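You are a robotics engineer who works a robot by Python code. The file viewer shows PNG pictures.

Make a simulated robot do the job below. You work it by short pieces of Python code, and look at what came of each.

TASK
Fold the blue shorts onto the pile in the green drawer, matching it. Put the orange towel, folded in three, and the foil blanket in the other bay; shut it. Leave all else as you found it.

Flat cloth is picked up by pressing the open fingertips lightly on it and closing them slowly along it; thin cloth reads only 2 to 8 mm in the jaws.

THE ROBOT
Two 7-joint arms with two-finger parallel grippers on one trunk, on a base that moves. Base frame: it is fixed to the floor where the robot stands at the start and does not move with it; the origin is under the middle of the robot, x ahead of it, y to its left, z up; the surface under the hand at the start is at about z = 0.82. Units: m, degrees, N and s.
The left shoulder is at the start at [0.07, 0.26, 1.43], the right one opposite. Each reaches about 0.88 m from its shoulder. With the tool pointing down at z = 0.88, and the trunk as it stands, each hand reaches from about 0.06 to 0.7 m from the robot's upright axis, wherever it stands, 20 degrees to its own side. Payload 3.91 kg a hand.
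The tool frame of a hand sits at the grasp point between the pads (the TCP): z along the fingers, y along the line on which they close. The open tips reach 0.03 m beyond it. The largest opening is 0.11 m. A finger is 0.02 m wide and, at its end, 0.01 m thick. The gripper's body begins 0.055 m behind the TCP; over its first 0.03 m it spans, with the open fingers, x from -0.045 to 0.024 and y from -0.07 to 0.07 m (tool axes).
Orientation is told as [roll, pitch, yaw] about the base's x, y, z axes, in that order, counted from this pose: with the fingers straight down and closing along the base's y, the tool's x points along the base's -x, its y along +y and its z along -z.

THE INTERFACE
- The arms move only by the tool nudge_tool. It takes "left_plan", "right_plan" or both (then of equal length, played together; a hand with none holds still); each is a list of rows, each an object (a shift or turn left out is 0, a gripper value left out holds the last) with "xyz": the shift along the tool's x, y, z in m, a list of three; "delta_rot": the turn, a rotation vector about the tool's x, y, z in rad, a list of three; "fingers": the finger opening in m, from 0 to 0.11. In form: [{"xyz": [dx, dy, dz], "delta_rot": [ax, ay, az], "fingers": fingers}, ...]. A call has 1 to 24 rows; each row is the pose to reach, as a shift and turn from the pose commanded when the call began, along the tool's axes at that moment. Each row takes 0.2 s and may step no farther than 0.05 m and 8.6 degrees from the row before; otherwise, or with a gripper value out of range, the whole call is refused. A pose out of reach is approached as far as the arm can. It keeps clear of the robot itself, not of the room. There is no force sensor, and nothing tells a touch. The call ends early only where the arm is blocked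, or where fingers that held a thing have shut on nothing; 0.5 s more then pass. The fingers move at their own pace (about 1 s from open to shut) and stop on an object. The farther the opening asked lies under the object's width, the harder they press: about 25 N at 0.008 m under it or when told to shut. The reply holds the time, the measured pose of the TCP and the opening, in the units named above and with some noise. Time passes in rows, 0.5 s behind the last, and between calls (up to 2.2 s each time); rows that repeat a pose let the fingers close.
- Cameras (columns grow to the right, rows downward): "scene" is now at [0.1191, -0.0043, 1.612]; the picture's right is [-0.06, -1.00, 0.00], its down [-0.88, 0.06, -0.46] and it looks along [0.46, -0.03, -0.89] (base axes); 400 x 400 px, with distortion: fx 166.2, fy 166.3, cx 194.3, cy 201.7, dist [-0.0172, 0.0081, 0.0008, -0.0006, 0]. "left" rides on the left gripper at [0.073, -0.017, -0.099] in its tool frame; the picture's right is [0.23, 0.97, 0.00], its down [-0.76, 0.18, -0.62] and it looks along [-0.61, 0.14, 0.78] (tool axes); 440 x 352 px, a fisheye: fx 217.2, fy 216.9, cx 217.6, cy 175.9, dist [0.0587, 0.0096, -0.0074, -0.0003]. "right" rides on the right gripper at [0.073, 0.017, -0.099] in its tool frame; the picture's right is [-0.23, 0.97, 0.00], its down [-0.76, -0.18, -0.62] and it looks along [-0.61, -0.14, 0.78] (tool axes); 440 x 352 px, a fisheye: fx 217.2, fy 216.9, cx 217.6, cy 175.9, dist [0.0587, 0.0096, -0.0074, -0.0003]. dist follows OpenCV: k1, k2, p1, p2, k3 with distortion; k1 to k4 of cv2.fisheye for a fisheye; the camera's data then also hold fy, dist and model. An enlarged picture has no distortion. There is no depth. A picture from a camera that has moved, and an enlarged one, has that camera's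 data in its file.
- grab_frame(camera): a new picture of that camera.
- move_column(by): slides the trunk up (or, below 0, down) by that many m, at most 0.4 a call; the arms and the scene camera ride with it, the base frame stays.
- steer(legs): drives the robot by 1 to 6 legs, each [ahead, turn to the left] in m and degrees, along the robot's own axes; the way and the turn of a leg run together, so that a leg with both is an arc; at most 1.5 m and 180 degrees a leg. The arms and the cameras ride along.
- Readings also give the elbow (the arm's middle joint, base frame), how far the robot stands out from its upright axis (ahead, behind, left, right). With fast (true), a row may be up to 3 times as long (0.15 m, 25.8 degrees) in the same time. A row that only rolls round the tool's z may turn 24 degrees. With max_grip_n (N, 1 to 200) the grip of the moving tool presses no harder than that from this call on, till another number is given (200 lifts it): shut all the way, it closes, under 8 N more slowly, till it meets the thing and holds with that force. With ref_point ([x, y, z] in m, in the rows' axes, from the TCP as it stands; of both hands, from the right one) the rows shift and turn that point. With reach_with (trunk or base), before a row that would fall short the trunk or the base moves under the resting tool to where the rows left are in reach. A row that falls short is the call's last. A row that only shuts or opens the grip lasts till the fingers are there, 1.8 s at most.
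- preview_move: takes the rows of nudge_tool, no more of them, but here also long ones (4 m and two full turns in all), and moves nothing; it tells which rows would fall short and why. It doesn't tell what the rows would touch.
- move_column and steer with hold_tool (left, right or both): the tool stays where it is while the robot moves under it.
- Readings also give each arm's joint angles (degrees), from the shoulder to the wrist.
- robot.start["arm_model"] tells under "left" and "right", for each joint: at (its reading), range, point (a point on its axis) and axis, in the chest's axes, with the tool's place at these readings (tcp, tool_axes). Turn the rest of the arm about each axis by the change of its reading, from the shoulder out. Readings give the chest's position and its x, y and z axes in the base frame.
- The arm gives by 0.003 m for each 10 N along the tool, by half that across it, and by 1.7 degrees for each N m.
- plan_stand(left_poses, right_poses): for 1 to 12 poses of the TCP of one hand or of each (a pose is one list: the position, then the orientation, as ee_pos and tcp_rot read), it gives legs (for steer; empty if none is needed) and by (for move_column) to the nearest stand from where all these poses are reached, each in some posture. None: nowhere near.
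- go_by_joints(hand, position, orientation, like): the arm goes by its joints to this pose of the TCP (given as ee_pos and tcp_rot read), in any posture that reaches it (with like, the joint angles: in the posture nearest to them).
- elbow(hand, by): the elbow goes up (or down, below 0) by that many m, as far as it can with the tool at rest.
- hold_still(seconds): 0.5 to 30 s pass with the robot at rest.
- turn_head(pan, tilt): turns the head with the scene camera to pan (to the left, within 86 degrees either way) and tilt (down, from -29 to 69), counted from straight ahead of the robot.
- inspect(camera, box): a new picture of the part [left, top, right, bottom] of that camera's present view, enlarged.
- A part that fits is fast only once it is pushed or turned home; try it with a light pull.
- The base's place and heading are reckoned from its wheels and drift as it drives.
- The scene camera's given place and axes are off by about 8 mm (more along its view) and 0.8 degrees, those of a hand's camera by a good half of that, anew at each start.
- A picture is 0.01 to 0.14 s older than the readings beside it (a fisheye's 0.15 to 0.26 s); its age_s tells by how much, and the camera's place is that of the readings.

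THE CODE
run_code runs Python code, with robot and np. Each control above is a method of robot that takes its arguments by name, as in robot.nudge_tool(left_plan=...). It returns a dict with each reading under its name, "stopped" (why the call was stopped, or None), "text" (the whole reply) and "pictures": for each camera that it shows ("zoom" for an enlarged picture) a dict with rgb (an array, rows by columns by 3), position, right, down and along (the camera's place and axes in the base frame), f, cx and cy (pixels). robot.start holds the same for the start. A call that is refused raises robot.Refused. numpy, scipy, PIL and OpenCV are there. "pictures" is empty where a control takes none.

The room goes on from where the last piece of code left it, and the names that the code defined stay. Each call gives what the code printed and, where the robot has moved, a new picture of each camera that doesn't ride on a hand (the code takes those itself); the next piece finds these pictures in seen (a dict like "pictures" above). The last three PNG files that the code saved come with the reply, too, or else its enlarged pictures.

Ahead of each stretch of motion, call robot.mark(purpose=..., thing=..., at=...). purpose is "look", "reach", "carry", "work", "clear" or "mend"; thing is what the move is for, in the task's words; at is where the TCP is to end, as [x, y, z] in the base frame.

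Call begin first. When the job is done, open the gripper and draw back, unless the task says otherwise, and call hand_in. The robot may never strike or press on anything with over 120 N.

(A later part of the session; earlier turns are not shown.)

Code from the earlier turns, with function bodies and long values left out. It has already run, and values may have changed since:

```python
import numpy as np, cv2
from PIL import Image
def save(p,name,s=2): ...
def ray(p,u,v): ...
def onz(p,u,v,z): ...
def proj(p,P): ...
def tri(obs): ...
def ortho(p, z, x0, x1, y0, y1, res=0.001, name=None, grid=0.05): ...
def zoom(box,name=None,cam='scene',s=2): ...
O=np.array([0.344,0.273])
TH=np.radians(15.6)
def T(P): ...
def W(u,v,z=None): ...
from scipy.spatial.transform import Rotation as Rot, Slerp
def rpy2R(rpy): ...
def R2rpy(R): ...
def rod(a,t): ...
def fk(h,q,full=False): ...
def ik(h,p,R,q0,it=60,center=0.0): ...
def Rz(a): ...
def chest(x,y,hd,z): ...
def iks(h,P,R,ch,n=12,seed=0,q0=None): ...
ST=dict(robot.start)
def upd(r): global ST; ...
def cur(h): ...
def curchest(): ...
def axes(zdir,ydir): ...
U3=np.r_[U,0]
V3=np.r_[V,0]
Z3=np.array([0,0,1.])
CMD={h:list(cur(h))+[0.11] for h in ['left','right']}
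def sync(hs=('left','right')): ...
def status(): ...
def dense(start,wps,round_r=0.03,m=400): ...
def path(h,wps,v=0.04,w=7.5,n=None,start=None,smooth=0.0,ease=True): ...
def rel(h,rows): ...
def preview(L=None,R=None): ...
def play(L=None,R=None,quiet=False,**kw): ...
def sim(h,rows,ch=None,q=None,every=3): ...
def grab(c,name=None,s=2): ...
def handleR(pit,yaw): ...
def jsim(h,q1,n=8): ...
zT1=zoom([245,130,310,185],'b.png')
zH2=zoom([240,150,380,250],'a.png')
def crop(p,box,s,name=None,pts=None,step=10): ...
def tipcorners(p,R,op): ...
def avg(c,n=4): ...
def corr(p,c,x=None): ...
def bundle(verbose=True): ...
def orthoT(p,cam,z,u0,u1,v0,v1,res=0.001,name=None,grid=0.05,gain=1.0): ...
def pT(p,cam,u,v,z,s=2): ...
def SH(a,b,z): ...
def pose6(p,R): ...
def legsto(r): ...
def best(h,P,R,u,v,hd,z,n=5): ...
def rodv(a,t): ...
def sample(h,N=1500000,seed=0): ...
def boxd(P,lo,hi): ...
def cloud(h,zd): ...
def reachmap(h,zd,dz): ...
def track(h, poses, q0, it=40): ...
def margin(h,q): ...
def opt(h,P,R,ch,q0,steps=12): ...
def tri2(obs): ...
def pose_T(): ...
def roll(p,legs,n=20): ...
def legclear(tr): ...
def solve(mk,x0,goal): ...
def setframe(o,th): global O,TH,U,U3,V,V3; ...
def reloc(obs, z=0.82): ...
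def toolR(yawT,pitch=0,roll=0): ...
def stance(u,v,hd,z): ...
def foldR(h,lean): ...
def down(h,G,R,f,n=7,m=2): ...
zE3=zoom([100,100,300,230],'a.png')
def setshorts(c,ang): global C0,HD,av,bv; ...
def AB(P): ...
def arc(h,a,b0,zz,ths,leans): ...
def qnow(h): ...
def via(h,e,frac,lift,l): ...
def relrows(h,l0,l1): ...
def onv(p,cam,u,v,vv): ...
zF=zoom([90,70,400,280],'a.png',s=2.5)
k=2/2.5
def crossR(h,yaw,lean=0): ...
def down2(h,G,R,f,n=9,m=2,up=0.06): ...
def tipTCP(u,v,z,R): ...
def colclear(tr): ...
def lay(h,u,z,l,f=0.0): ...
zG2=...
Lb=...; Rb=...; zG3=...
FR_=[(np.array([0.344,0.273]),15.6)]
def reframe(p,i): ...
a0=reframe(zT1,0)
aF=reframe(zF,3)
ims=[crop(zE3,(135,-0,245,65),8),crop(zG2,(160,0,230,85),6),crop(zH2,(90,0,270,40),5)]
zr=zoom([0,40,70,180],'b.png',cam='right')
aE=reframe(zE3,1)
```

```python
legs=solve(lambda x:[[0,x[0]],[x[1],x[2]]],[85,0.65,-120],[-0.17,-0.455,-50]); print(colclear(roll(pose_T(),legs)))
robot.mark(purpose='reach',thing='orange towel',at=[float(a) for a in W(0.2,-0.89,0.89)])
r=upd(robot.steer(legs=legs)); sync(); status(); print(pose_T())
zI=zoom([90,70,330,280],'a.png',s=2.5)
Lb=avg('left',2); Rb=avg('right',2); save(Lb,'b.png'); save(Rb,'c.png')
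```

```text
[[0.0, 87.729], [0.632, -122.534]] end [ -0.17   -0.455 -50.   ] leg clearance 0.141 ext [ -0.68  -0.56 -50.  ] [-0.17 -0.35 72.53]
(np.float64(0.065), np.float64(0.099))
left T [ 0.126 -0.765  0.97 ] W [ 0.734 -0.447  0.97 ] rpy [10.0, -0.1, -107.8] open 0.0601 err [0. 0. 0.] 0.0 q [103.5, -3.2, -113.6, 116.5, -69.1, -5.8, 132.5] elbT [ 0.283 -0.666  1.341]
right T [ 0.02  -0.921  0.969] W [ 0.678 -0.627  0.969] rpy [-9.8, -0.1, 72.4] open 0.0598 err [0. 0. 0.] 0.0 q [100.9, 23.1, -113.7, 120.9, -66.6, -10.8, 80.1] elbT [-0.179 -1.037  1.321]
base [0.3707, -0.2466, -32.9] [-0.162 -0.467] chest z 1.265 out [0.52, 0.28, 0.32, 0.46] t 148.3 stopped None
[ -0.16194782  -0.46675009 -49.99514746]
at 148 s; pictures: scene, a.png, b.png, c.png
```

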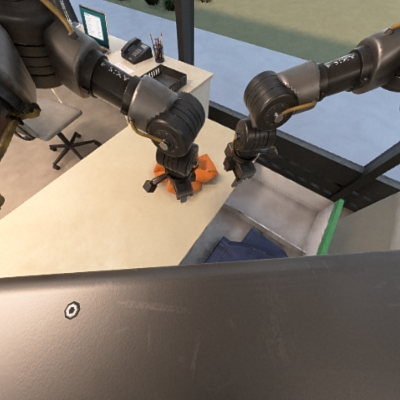

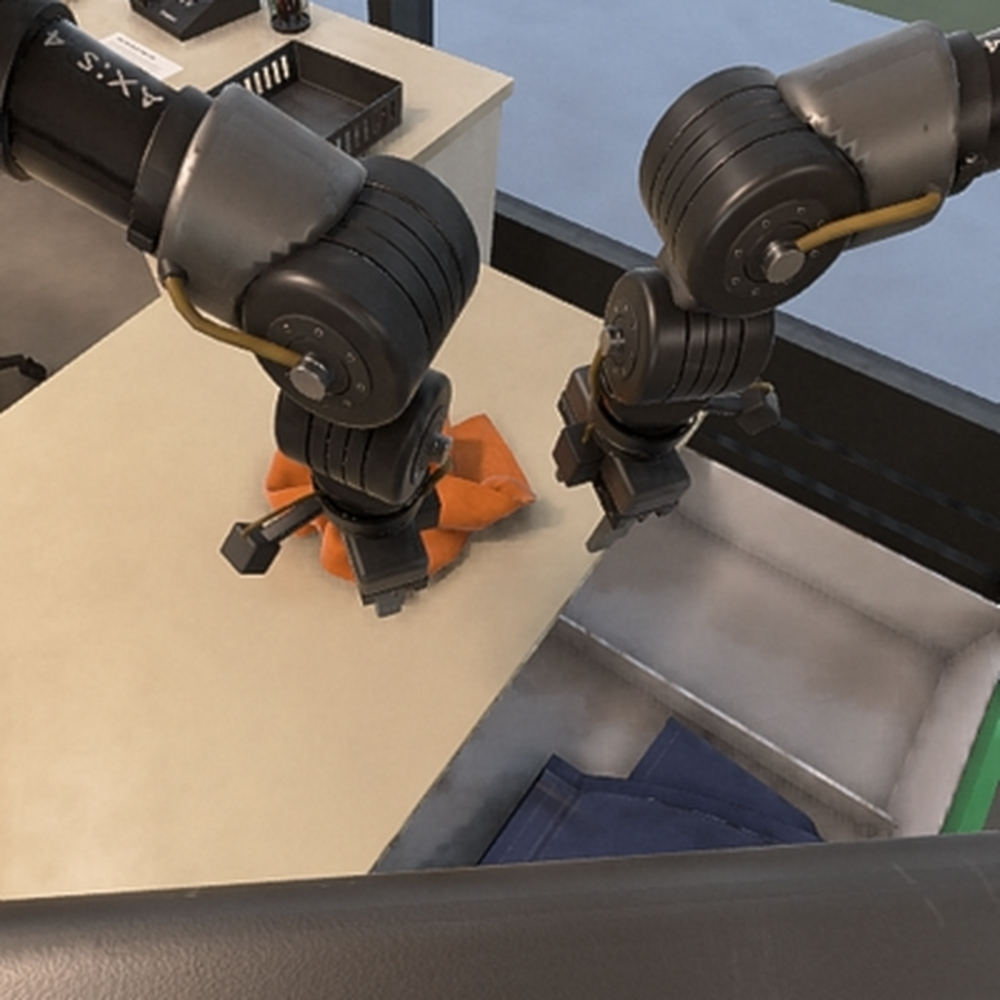

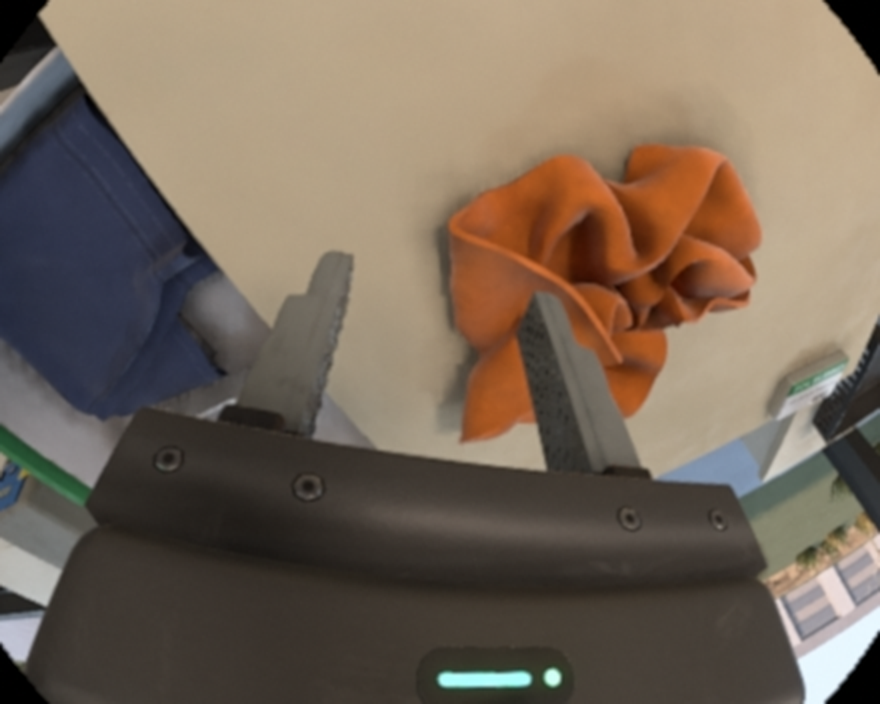

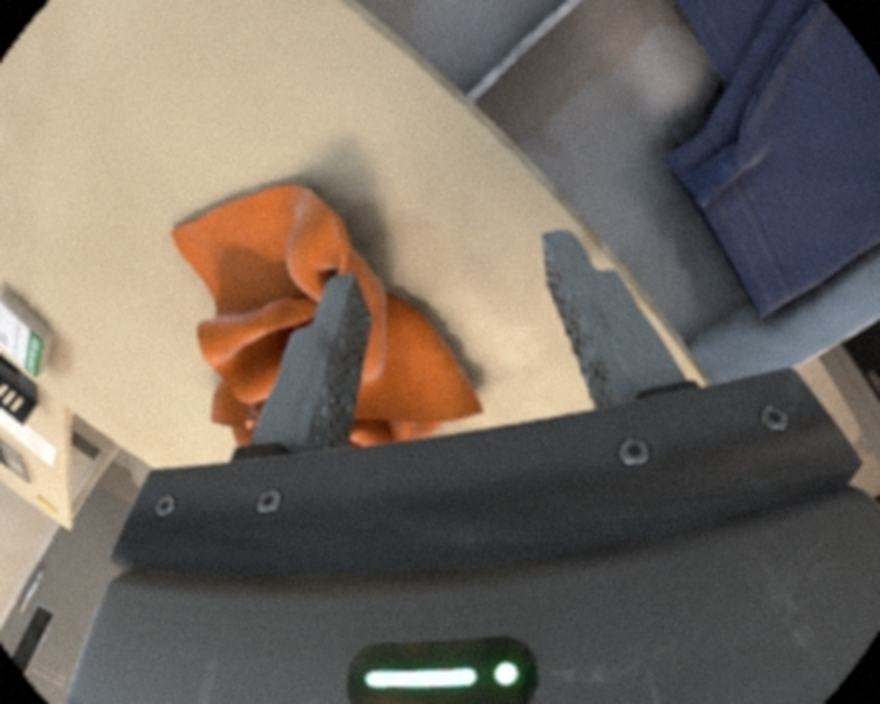

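```python
FR_=FR_[:5]; FR_[4]=(O.copy(),np.degrees(TH))
reloc([(zI,'scene',370*k,868*k,(-0.004,None),1),(zI,'scene',558*k,612*k,(-0.004,None),1),(zI,'scene',497*k,270*k,(None,-1.281),0.7),(zI,'scene',598*k,317*k,(None,-1.281),0.7),(zI,'scene',2*k,411*k,(0.666,None),0.5),(zI,'scene',155*k,291*k,(0.666,None),0.5)])
FR_.append((O.copy(),np.degrees(TH)))
a0=reframe(zT1,0); aF=reframe(zF,3); aE=reframe(zE3,1); zr4=reframe(zr,4)
print('A',tri2([('scene',a0,430,326),('scene',aE,195*2,13.5*2),('left',Lb,620,361),('right',zr4,52,618)]))
print('B',tri2([('scene',zI,484*k,413*k),('right',Rb,172,234)]),pT(Rb,'right',172,234,0.825),pT(zI,'scene',484*k,413*k,0.825))
print('tip',tri2([('scene',zI,536*k,497*k),('left',Lb,462,442),('scene',a0,668,540)]))
print('front fold',tri2([('left',Lb,452,224),('right',Rb,482,410)]))
zl=zoom([215,65,395,235],'a.png',cam='left',s=2.2)
zr=zoom([75,80,255,230],'b.png',cam='right',s=2.2)
```

```text
shift [ 0.003  -0.0101] 0.7 res [ 0.0008 -0.0022 -0.0003  0.0003 -0.0009  0.0038]
robot [ -0.167  -0.454 -50.696]
A (array([ 0.204, -0.899,  0.889]), array([0.0009, 0.0017, 0.0031, 0.0008]))
B (array([ 0.199, -1.053,  0.823]), array([0.001, 0.001])) [ 0.196 -1.052  0.825] [ 0.199 -1.053  0.825]
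tip (array([ 0.077, -0.963,  0.854]), array([0.0016, 0.0027, 0.0016]))
front fold (array([ 0.136, -0.789,  0.839]), array([0.0008, 0.0008]))
at 148 s; pictures: a.png, b.png
```

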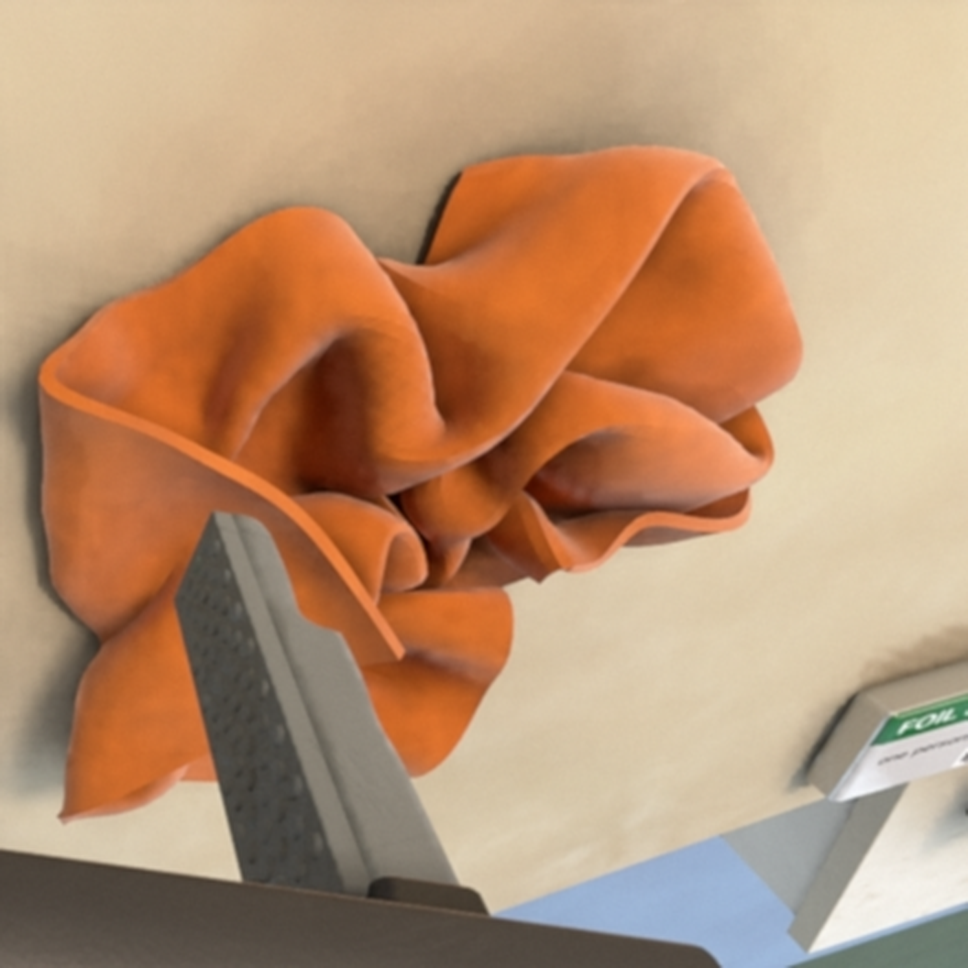

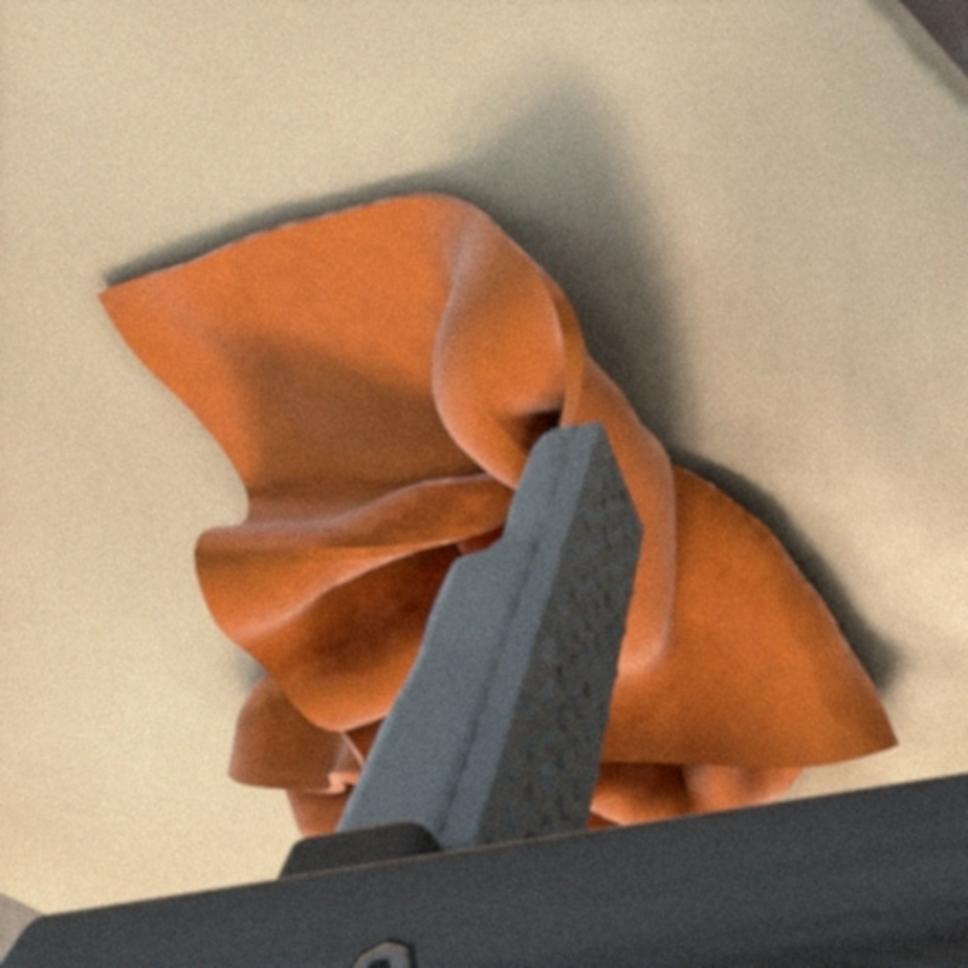

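```python
def curve3(c1,p1,pts1,c2,p2,pts2):
    P2=np.array(pts2,float); s=np.linspace(0,len(P2)-1,200); D=np.c_[np.interp(s,range(len(P2)),P2[:,0]),np.interp(s,range(len(P2)),P2[:,1])]
    q1=corr(p1,c1); q2=corr(p2,c2); out=[]
    for u,v in pts1:
        best=min((tri([(q1,u/2,v/2),(q2,a/2,b/2)]) for a,b in D),key=lambda t:t[1][0])
        out.append(T(best[0])); print(T(best[0]),best[1][0])
    return np.array(out)
kk=2/2.2
print('long edge'); LE=curve3('left',zl,[(a*kk,b*kk) for a,b in [(402,657),(372,610),(335,558),(290,508),(230,470)]],'scene',a0,[(430,326),(400,349),(365,377),(330,415),(303,460),(283,505),(268,550)])
print('short edge'); SE=curve3('right',zr4,[(52,618),(80,570),(100,520),(105,470),(140,420),(165,370)],'scene',a0,[(430,326),(450,353),(490,390),(530,418),(580,460),(630,510),(660,540)])
print('knot',tri2([('left',zl,412*kk,545*kk),('scene',a0,378,338)]),tri2([('left',zl,340*kk,496*kk),('scene',a0,333,372)]))
print('ear2',tri2([('left',zl,511*kk,597*kk),('scene',a0,398,281),('right',zr,340*kk,730*kk)]))
print('ear',tri2([('scene',a0,574,296),('right',zr,197*kk,542*kk),('left',zl,425*kk,775*kk)]))
for uv in [(100,294),(200,255),(300,213),(400,195),(150,360),(200,420),(245,500)]: print('B edges',pT(zr,'right',uv[0]*kk,uv[1]*kk,0.825))
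```

```text
long edge
[ 0.199 -0.889  0.896] 0.0001
[ 0.195 -0.872  0.89 ] 0.0001
[ 0.19  -0.855  0.882] 0.0001
[ 0.183 -0.84   0.872] 0.0001
[ 0.171 -0.823  0.866] 0.0001
short edge
[ 0.205 -0.899  0.889] 0.0
[ 0.19  -0.908  0.88 ] 0.0
[ 0.158 -0.918  0.878] 0.0
[ 0.141 -0.928  0.874] 0.0
[ 0.105 -0.934  0.875] 0.0
[ 0.087 -0.942  0.87 ] 0.0
knot (array([ 0.227, -0.897,  0.855]), array([0.0054, 0.0054])) (array([ 0.191, -0.832,  0.892]), array([0.0049, 0.0049]))
ear2 (array([ 0.254, -0.925,  0.864]), array([0.0032, 0.0003, 0.0034]))
ear (array([ 0.211, -0.992,  0.871]), array([0.0013, 0.0032, 0.002 ]))
B edges [ 0.195 -1.053  0.825]
B edges [ 0.16  -1.034  0.825]
B edges [ 0.128 -1.017  0.825]
B edges [ 0.104 -0.999  0.825]
B edges [ 0.206 -1.035  0.825]
B edges [ 0.215 -1.016  0.825]
B edges [ 0.235 -0.994  0.825]
at 148 s; pictures: none, as the robot has not moved
```

```python
def dirT(az,el): 
    a=np.radians(az);e=np.radians(el); return np.cos(e)*(np.cos(a)*U3+np.sin(a)*V3)+np.sin(e)*Z3
def RA_(az,pit): return axes(dirT(az,-pit),-dirT(az,90-pit))   # -y finger is the upper one
GA=W(0.172,-0.891,0.879)
for az in (170,183,200):
    for pit in (42,50,58):
        R=RA_(az,pit); o=[]
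        for back in (0.03,0.11):
            qq,mg=opt('left',GA-back*R[:,2],R,curchest(),qnow('left')); o.append(round(mg))
        print(az,pit,o,np.round(qq),np.round(curchest()[1].T@R[:,0],2))
Bc=np.array([0.197,-1.053]); es=np.array([-0.883,0.469]); el=np.array([0.469,0.883])
def RB_(az,tilt):  # az: direction from outer to inner finger (table frame); camera on the corner's outer side
    zt=np.cos(np.radians(tilt))*-Z3+np.sin(np.radians(tilt))*dirT(az,0)
    return axes(zt,-dirT(az,0))
RB=RB_(62,3); print(np.round(curchest()[1].T@RB,2))
GB=W(*(Bc+0.02*es+0.007*el),0.8215)
for dz in (0,0.08): print(opt('right',GB-0.03*RB[:,2]+[0,0,dz],RB,curchest(),qnow('right')))
```

```text
170 42 [7, 2] [  80.   -6. -145.   17.    4.   96.  146.] [-0.65  0.76 -0.  ]
170 50 [13, 5] [  91.   -6. -142.   36.  -31.   80.  117.] [-0.65  0.76 -0.  ]
170 58 [16, 14] [  95.   -7. -133.   42.  -51.   66.  105.] [-0.65  0.76 -0.  ]
183 42 [24, 21] [  88.    4. -126.   42.  -41.   71.  116.] [-0.8   0.59 -0.  ]
183 50 [25, 27] [  91.    4. -120.   50.  -51.   58.  114.] [-0.8   0.59 -0.  ]
183 58 [25, 28] [  94.    5. -118.   58.  -53.   47.  118.] [-0.8   0.59 -0.  ]
200 42 [38, 40] [  84.   21. -104.   69.  -44.   41.  130.] [-0.94  0.33 -0.  ]
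200 50 [36, 37] [  88.   19. -105.   73.  -47.   34.  134.] [-0.94  0.33 -0.  ]
200 58 [33, 33] [  91.   16. -107.   76.  -51.   28.  138.] [-0.94  0.33 -0.  ]
[[ 0.92  0.38 -0.02]
 [ 0.38 -0.92  0.05]
 [ 0.   -0.05 -1.  ]]
(array([  80.44679728,  -12.28973943, -145.        ,   21.31416743,
        -51.33139333,   44.87336847,  -58.0241027 ]), np.float64(2.0))
(array([  90.90622812,   -7.63559079, -132.03094858,   33.46548479,
        -62.64737909,   37.28424334,  -62.71977271]), np.float64(14.969051417679907))
at 148 s; pictures: none, as the robot has not moved
```

```python
RA=RA_(183,50)
def RB_(az,tilt,lean):
    zt=-Z3+np.tan(np.radians(tilt))*dirT(az,0)+np.tan(np.radians(lean))*dirT(az-90,0)
    return axes(zt,-dirT(az,tilt))
RB=RB_(62,3,12)
print(opt('right',GB-0.03*RB[:,2],RB,curchest(),qnow('right')))
pA=GA-0.085*RA[:,2]
rl=path('left',[(W(0.20,-0.83,0.985),Slerp([0,1],Rot.from_matrix([CMD['left'][1],RA]))(0.6).as_matrix(),0.055),(pA,RA,0.05)],n=15,smooth=1.5)
hB=W(0.13,-1.075,0.955)
rr=path('right',[(hB,RB_(62,3,20),0.05)],n=15)
r=preview(L=rl,R=rr)
if 'every row' in r['text']:
    play(L=rl,R=rr)
    Lc=avg('left',2); Rc=avg('right',2); save(Lc,'b.png'); save(Rc,'c.png')
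    zI2=zoom([165,135,265,215],'a.png',s=2)
```

```text
(array([  81.71522312,    5.27174951, -112.42264024,   50.97430284,
        -54.56157883,    4.83614486,  -62.01694114]), np.float64(28.271749514677783))
every row is in reach
left T [ 0.227 -0.887  0.945] W [ 0.878 -0.538  0.945] rpy [-40.1, -0.2, -69.3] open 0.051 err [0.1 1.1 1.1] 0.2 q [87.1, 3.0, -114.1, 47.0, -58.3, 53.1, 107.3] elbT [ 0.313 -0.64   1.234]
right T [ 0.13  -1.074  0.956] W [ 0.843 -0.746  0.956] rpy [-2.9, 20.0, 168.9] open 0.0508 err [-0.3  1.1  0.8] 0.3 q [100.2, 18.3, -126.2, 79.1, -41.9, 4.3, -47.3] elbT [-0.165 -1.015  1.312]
base [0.3707, -0.2466, -32.9] [-0.167 -0.454] chest z 1.2657 out [0.73, 0.28, 0.34, 0.44] t 151.8 stopped None
at 152 s; pictures: scene, b.png, c.png, a.png
```

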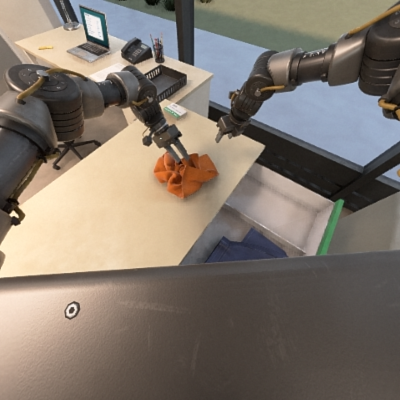

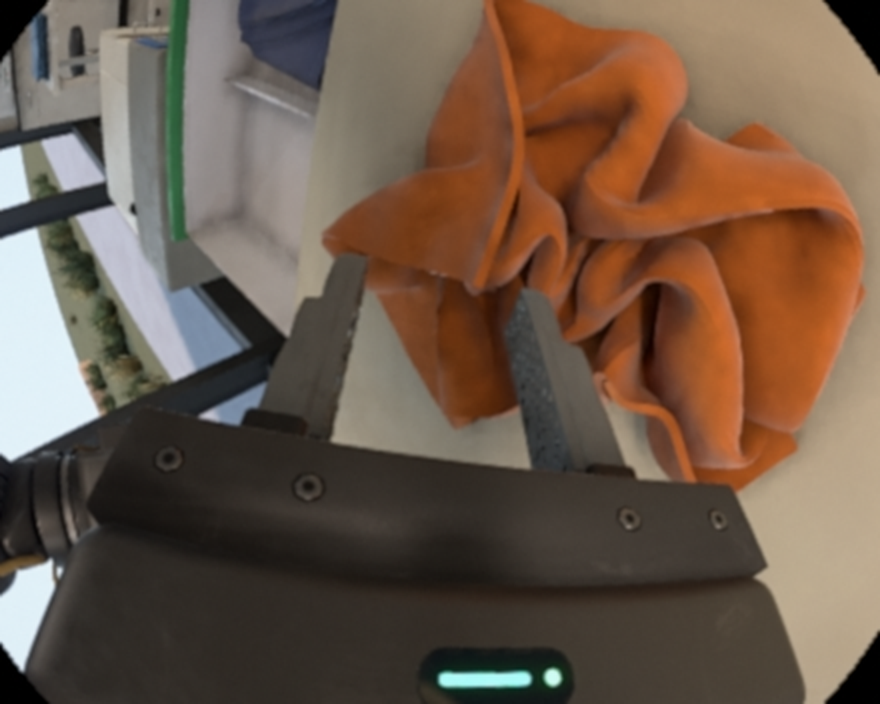

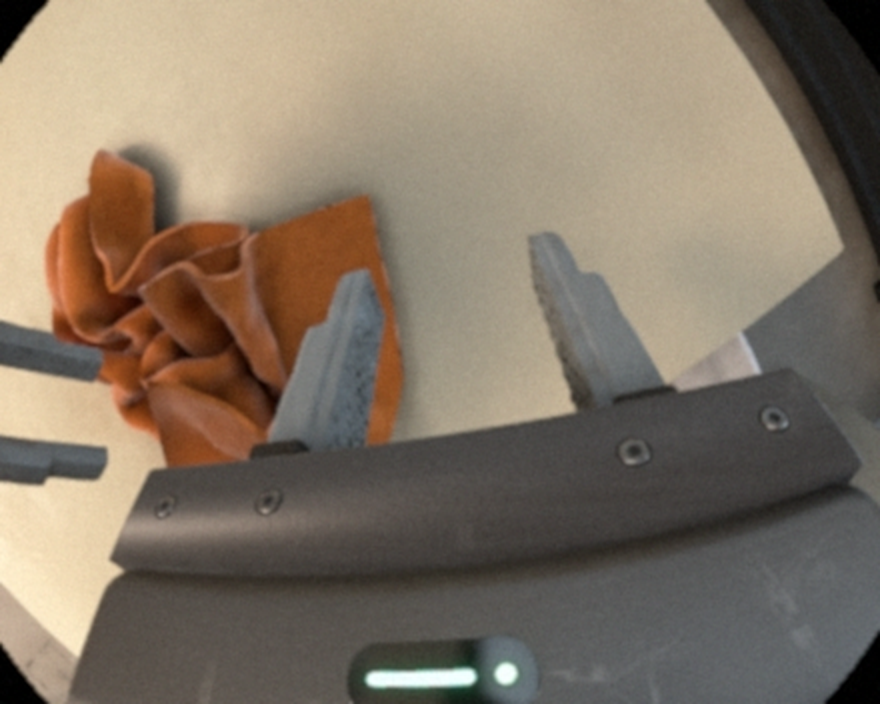

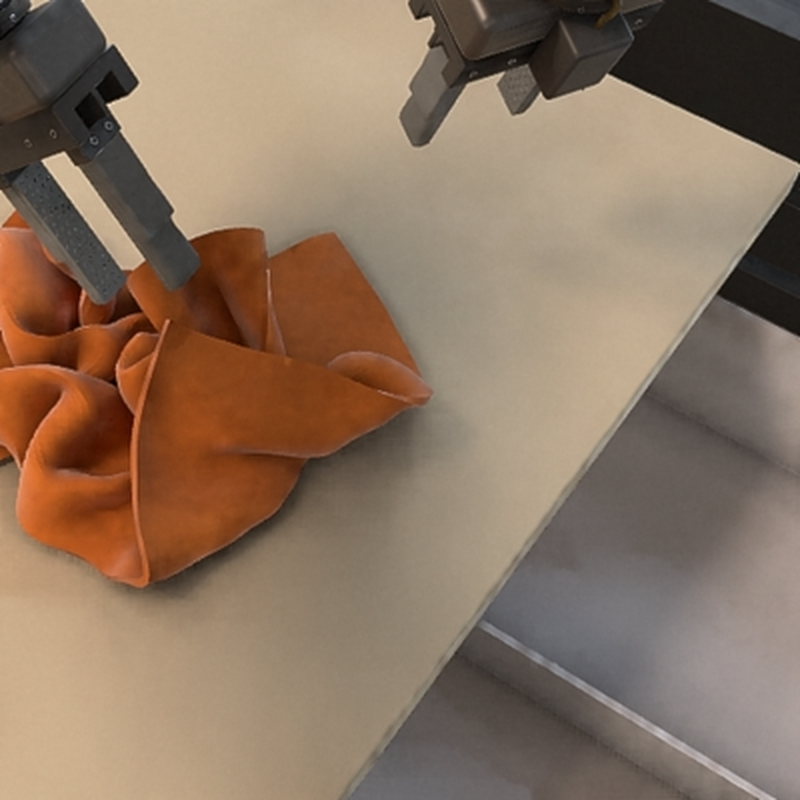

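```python
zl2=zoom([200,70,320,180],'a.png',cam='left',s=2)
def inTool(h,P):
    p,R=cur(h); return np.round(R.T@(W(*P)-p),3)
A_,res=tri2([('left',Lc,478,289),('scene',zI2,167,320),('right',Rc,145,381),('left',Lb,620,361)]); print('A',A_,res,inTool('left',A_))
for nm,obs in dict(knot=[('left',Lc,560,232),('scene',zI2,133,338)],knot2=[('left',Lc,530,185),('scene',zI2,120,385)],ear2=[('right',Rc,142,290),('scene',zI2,129,280)]).items():
    X,res=tri2(obs); print(nm,X,res,inTool('left',X))
LE=curve3('left',Lc,[(485,275),(497,235),(510,195),(519,150)],'scene',zI2,[(167,322),(160,345),(148,380),(138,425),(135,480)])
print([inTool('left',p).tolist() for p in LE])
print('B',tri2([('right',Rc,369,196),('scene',zI2,334,234),('right',Rb,172,234)]))
```

```text
A [ 0.204 -0.899  0.888] [0.0005 0.0006 0.0018 0.0023] [-0.01   0.019  0.059]
knot [ 0.218 -0.874  0.878] [0.0101 0.0101] [0.014 0.037 0.057]
knot2 [ 0.203 -0.854  0.879] [0.0016 0.0016] [0.035 0.026 0.065]
ear2 [ 0.249 -0.923  0.867] [0.0005 0.0005] [-0.037  0.066  0.047]
[ 0.202 -0.893  0.885] 0.0
[ 0.198 -0.878  0.879] 0.0001
[ 0.193 -0.863  0.87 ] 0.0
[ 0.185 -0.846  0.861] 0.0
[[-0.004, 0.02, 0.062], [0.011, 0.021, 0.069], [0.026, 0.023, 0.079], [0.043, 0.024, 0.09]]
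B (array([ 0.197, -1.052,  0.825]), array([0.0002, 0.0002, 0.0004]))
at 152 s; pictures: a.png
```

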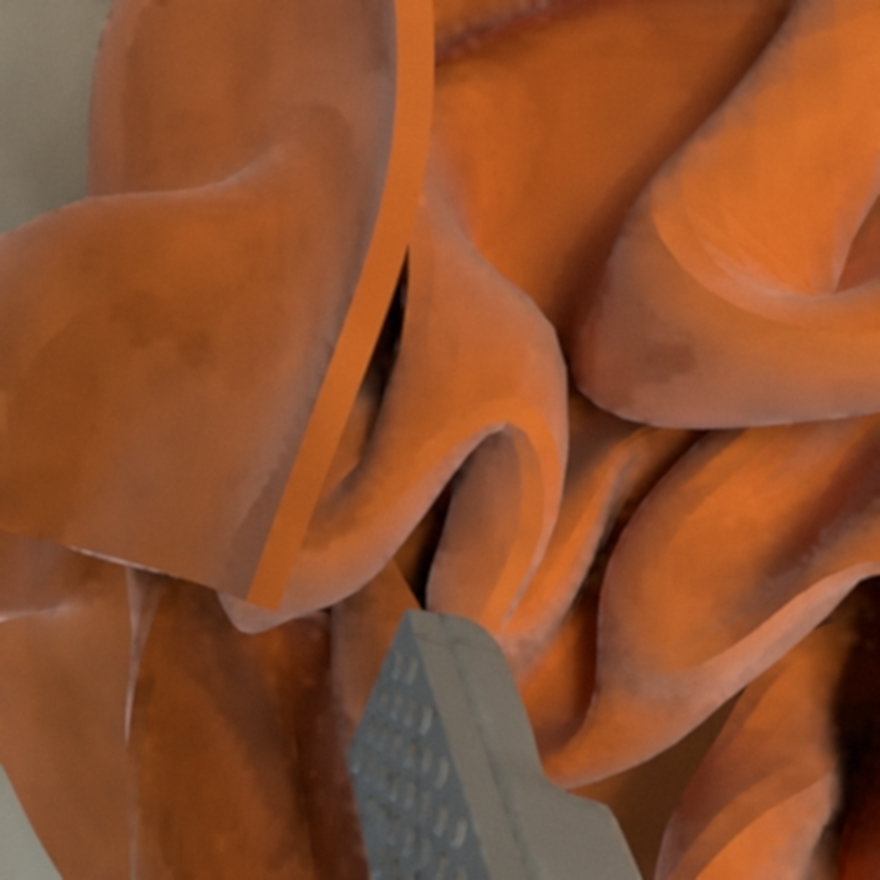

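```python
X,res=tri2([('left',zl2,505,428),('left',zl,393*kk,528*kk)]); print('arch',X,res,inTool('left',X))
X,res=tri2([('left',zl2,262,608),('left',zl,402*kk,657*kk)]); print('A',X,res,inTool('left',X))
print('ridge'); KR=curve3('left',zl2,[(500,380),(440,420),(380,500),(320,560),(250,615)],'left',zl,[(a*kk,b*kk) for a,b in [(380,505),(372,530),(368,560),(372,595),(360,640),(340,690)]])
print([inTool('left',p).tolist() for p in KR])
crop(zI2,(40,140,110,215),12,'a.png')
crop(Rc,(55,140,130,230),10,'b.png')
```

```text
arch [ 0.214 -0.872  0.863] [0.001 0.001] [0.016 0.044 0.071]
A [ 0.203 -0.899  0.888] [0.0004 0.0004] [-0.01   0.018  0.06 ]
ridge
[ 0.21  -0.869  0.861] 0.0
[ 0.206 -0.875  0.865] 0.0
[ 0.204 -0.887  0.868] 0.0
[ 0.2   -0.899  0.869] 0.0
[ 0.194 -0.911  0.871] 0.0001
[[0.019, 0.042, 0.075], [0.013, 0.036, 0.074], [0.002, 0.032, 0.074], [-0.01, 0.028, 0.076], [-0.022, 0.022, 0.079]]
at 152 s; pictures: a.png, b.png
```

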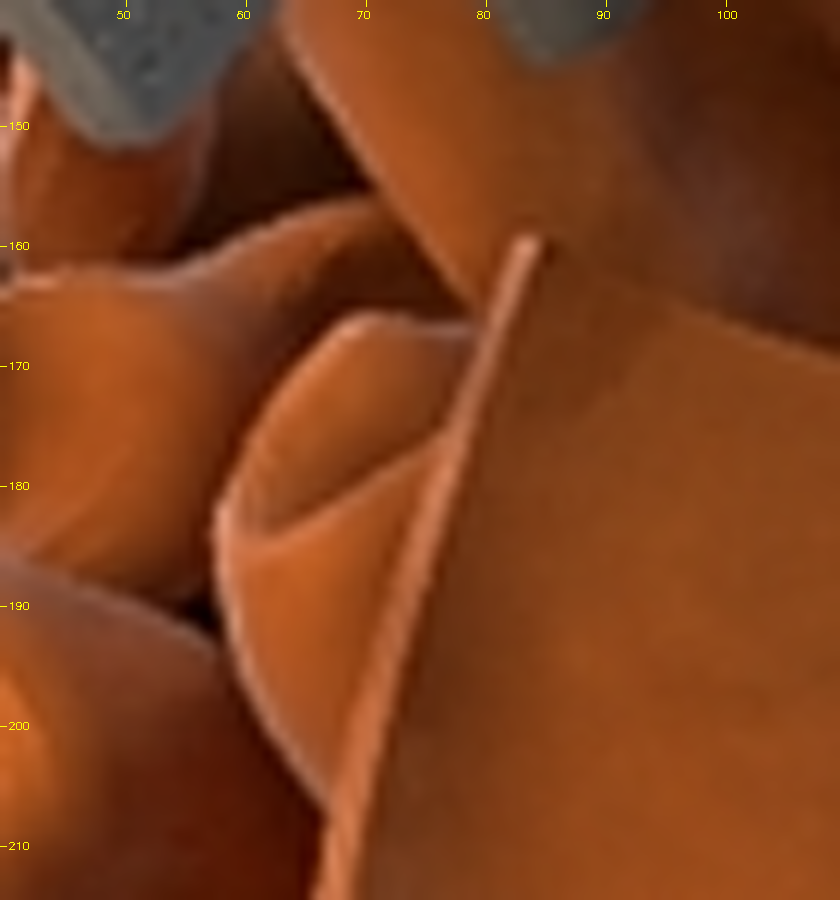

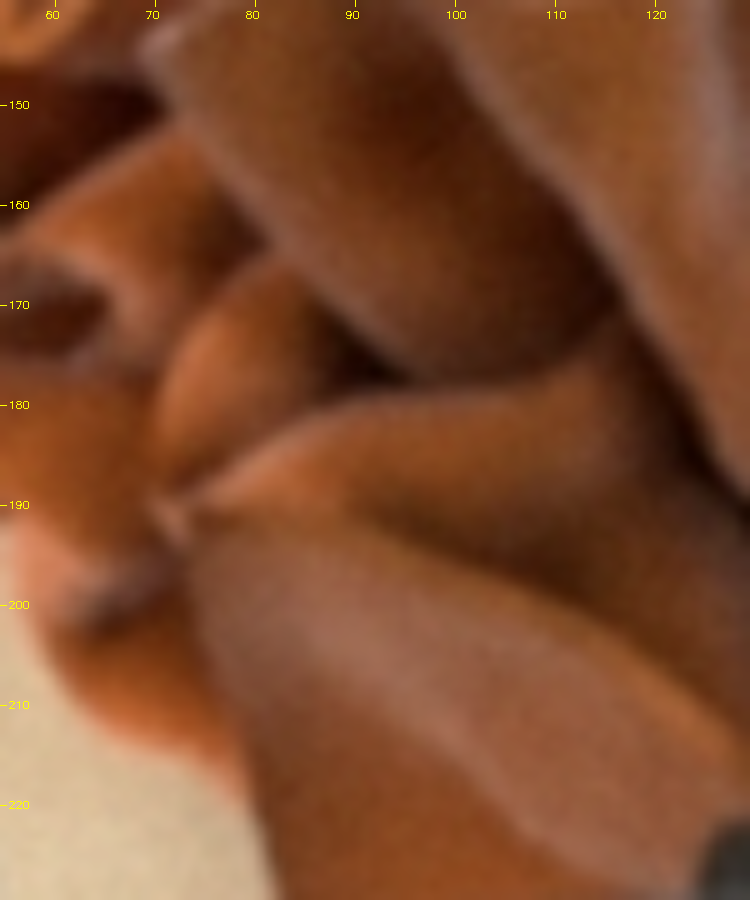

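```python
def vT(v): return v[0]*U3+v[1]*V3+v[2]*Z3
Ept=W(0.2005,-0.885,0.882)
for az,pit in ((188,35),(190,30)):
    R=axes(dirT(az,-pit),-vT([-0.33,0.28,0.9]))
    op=0.04
    TCP=Ept-R@np.array([0,op/2-0.0065,0.03-0.026])
    print(az,pit,'edge',[np.round(R.T@(W(*p)-TCP),3).tolist() for p in [A_]+list(LE[:3])])
    print('  ridge',[np.round(R.T@(W(*p)-TCP),3).tolist() for p in KR])
    print('  short edge',[np.round(R.T@(W(*p)-TCP),3).tolist() for p in SE[:3]])
    print('  body low corners',[T(TCP+R@np.array([x,0.065,z])).tolist() for x in(-0.02,0.024) for z in(-0.055,-0.085)])
    print('  margins',[round(opt('left',TCP-b*R[:,2],R,curchest(),qnow('left'))[1]) for b in (0,0.05)])
```

```text
188 35 edge [[-0.015, 0.015, -0.001], [-0.008, 0.014, 0.002], [0.007, 0.013, 0.007], [0.024, 0.013, 0.014]]
  ridge [[0.022, 0.031, 0.007], [0.015, 0.027, 0.008], [0.002, 0.027, 0.009], [-0.01, 0.027, 0.013], [-0.022, 0.025, 0.019]]
  short edge [[-0.015, 0.014, -0.002], [-0.022, 0.015, 0.016], [-0.033, 0.0, 0.045]]
  body low corners [[0.277, -0.911, 0.882], [0.301, -0.907, 0.899], [0.28, -0.869, 0.869], [0.304, -0.865, 0.887]]
  margins [30, 30]
190 30 edge [[-0.015, 0.014, 0.0], [-0.009, 0.014, 0.002], [0.008, 0.013, 0.007], [0.025, 0.014, 0.013]]
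  ridge [[0.022, 0.031, 0.004], [0.015, 0.028, 0.006], [0.002, 0.027, 0.008], [-0.01, 0.027, 0.013], [-0.022, 0.026, 0.019]]
  short edge [[-0.015, 0.014, -0.001], [-0.021, 0.015, 0.017], [-0.031, 0.003, 0.047]]
  body low corners [[0.278, -0.908, 0.875], [0.303, -0.904, 0.89], [0.278, -0.866, 0.862], [0.303, -0.862, 0.877]]
  margins [31, 32]
at 152 s; pictures: none, as the robot has not moved
```

```python
RA=axes(dirT(188,-35),-vT([-0.33,0.28,0.9]))
TA=Ept-RA@np.array([0,0.02-0.006,0.004])
r1=path('left',[(TA-0.05*RA[:,2],RA,0.04)],n=5)
r2=path('left',[(TA,RA,0.04)],start=r1[-1],n=5)
r=preview(L=r1+r2)
if 'every row' in r['text']:
    play(L=r1+r2)
    Lc=avg('left',2); zl2=zoom([160,70,300,210],'b.png',cam='left',s=2)
    zI2=zoom([165,145,225,205],'a.png',s=2)
    zr2=zoom([20,110,150,240],'c.png',cam='right',s=2)
```

```text
every row is in reach
left T [ 0.195 -0.88   0.896] W [ 0.846 -0.542  0.896] rpy [-53.3, -16.1, -75.7] open 0.0409 err [-0.3  0.5  0.4] 0.2 q [77.1, 6.3, -109.9, 46.6, -46.6, 57.5, 93.7] elbT [ 0.322 -0.619  1.171]
right T [ 0.13  -1.075  0.956] W [ 0.844 -0.746  0.956] rpy [-2.9, 20.0, 168.8] open 0.0508 err [-0.1  0.4  0.8] 0.3 q [100.2, 18.3, -126.2, 79.0, -42.0, 4.3, -47.3] elbT [-0.165 -1.015  1.312]
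base [0.3707, -0.2466, -32.9] [-0.167 -0.454] chest z 1.2657 out [0.73, 0.28, 0.35, 0.44] t 154.3 stopped None
at 155 s; pictures: scene, b.png, a.png, c.png
```

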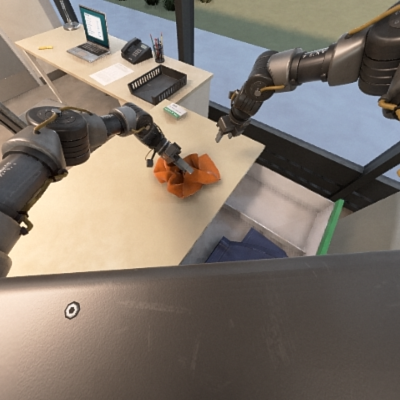

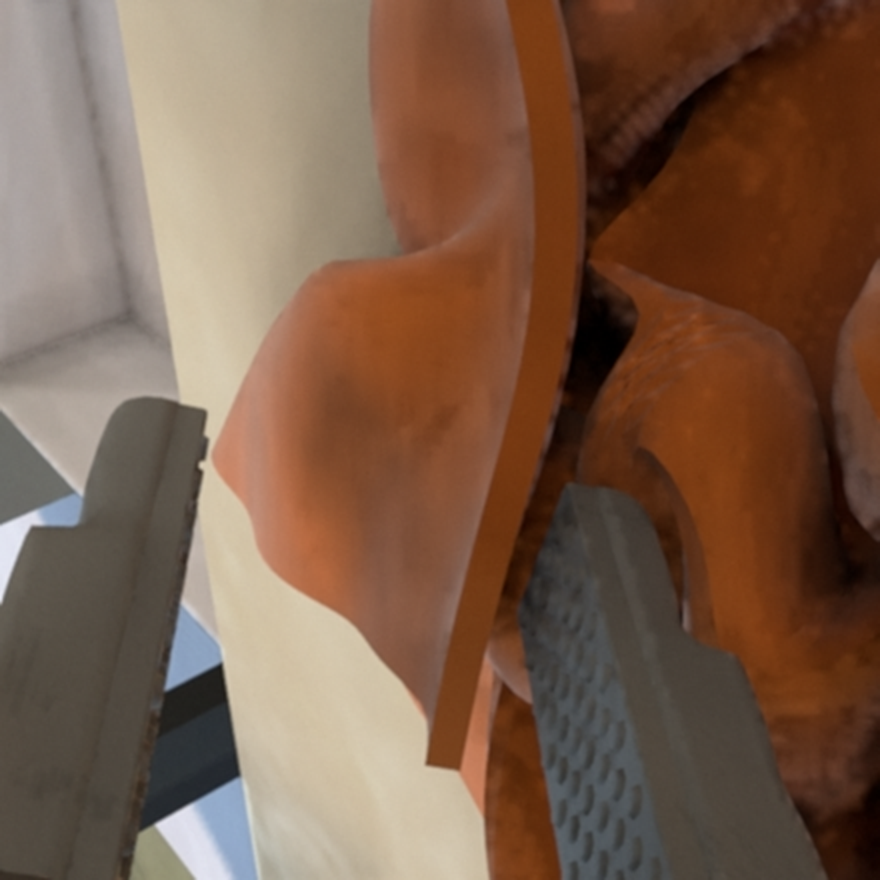

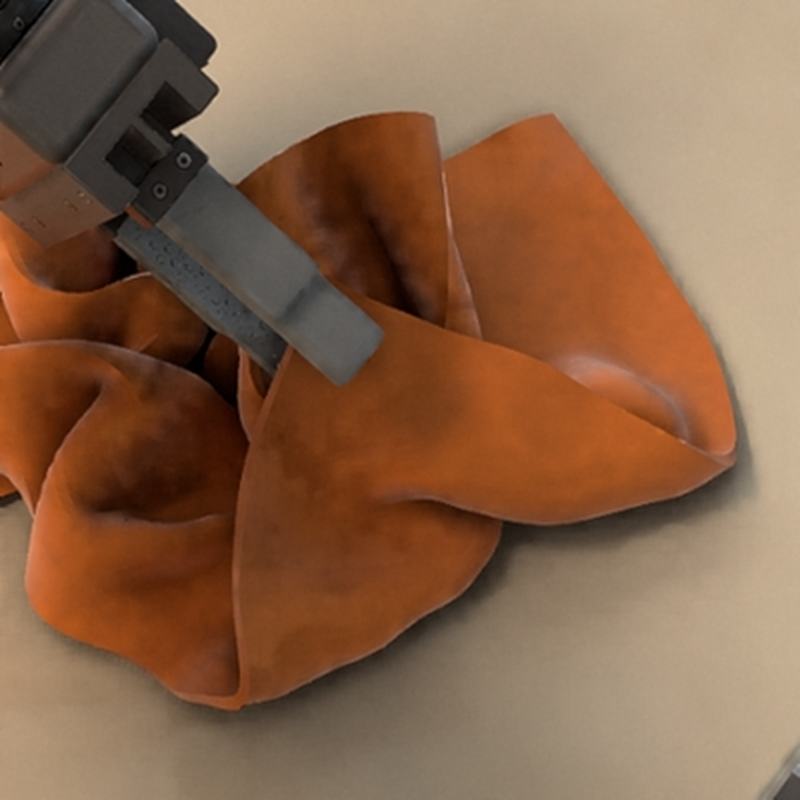

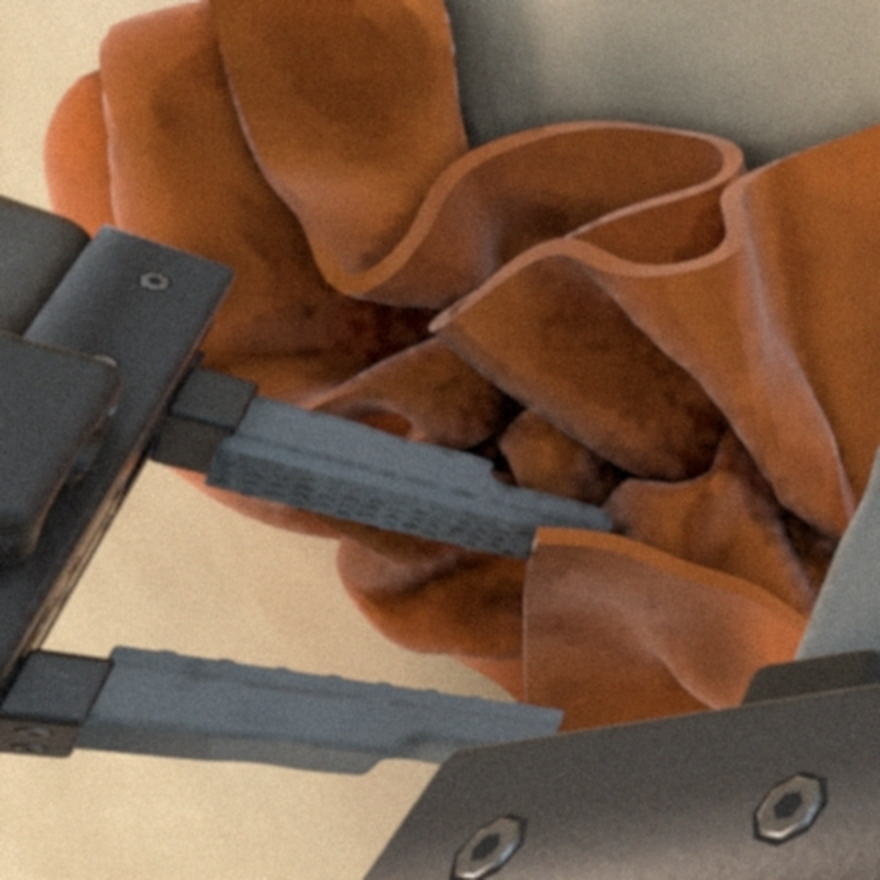

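```python
z_=RA[:,2]; y_=RA[:,1]
play(L=[[TA+0.001*z_,RA,0.03],[TA+0.003*z_+0.002*y_,RA,0.02],[TA+0.004*z_+0.003*y_,RA,0.012],[TA+0.004*z_+0.003*y_,RA,0.0],[TA+0.004*z_+0.003*y_,RA,0.0]])
zl2=zoom([160,70,300,210],'b.png',cam='left',s=1.5)
if 0.002<ST['left_opening']<0.008:
    RA2=axes(dirT(185,-48),-vT([-0.33,0.28,0.9]))
    e=W(0.168,-0.835,0.935)
    rl=path('left',[(e,RA2,0)],n=6)
    rr=path('right',[(GB-0.03*RB[:,2]+[0,0,0.06],RB,0.05)],n=6)
    r=preview(L=rl,R=rr)
    if 'every row' in r['text']:
        robot.mark(purpose='reach',thing='orange towel',at=[float(a) for a in GB-0.03*RB[:,2]])
        play(L=rl,R=rr)
        Rc=avg('right',2); save(Rc,'c.png'); zI2=zoom([160,135,240,215],'a.png',s=2)
```

```text
left T [ 0.194 -0.881  0.891] W [ 0.846 -0.543  0.891] rpy [-53.3, -16.1, -75.7] open 0.0029 err [-0.   0.8  0.4] 0.2 q [76.6, 5.7, -110.4, 45.5, -46.2, 58.0, 93.5] elbT [ 0.318 -0.62   1.168]
right T [ 0.13  -1.075  0.956] W [ 0.844 -0.746  0.956] rpy [-2.9, 20.0, 168.8] open 0.0508 err [-0.1  0.3  0.7] 0.3 q [100.2, 18.3, -126.2, 79.0, -42.0, 4.3, -47.3] elbT [-0.165 -1.015  1.312]
base [0.3707, -0.2466, -32.9] [-0.167 -0.454] chest z 1.2657 out [0.73, 0.28, 0.35, 0.44] t 156.2 stopped None
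every row is in reach
left T [ 0.168 -0.835  0.935] W [ 0.806 -0.506  0.935] rpy [-40.2, -13.6, -82.8] open 0.0029 err [-0.1  0.3  0.2] 0.2 q [83.8, 15.5, -104.3, 77.5, -50.9, 34.1, 103.8] elbT [ 0.37  -0.582  1.217]
right T [ 0.176 -1.035  0.912] W [ 0.875 -0.695  0.912] rpy [-3.0, 12.0, 169.2] open 0.0508 err [-0.4  0.5  0.9] 0.1 q [94.3, 5.3, -127.0, 63.1, -46.7, 13.9, -47.0] elbT [-0.09  -0.973  1.274]
base [0.3707, -0.2466, -32.9] [-0.167 -0.454] chest z 1.2643 out [0.74, 0.28, 0.41, 0.35] t 157.8 stopped None
at 158 s; pictures: scene, b.png, c.png, a.png
```

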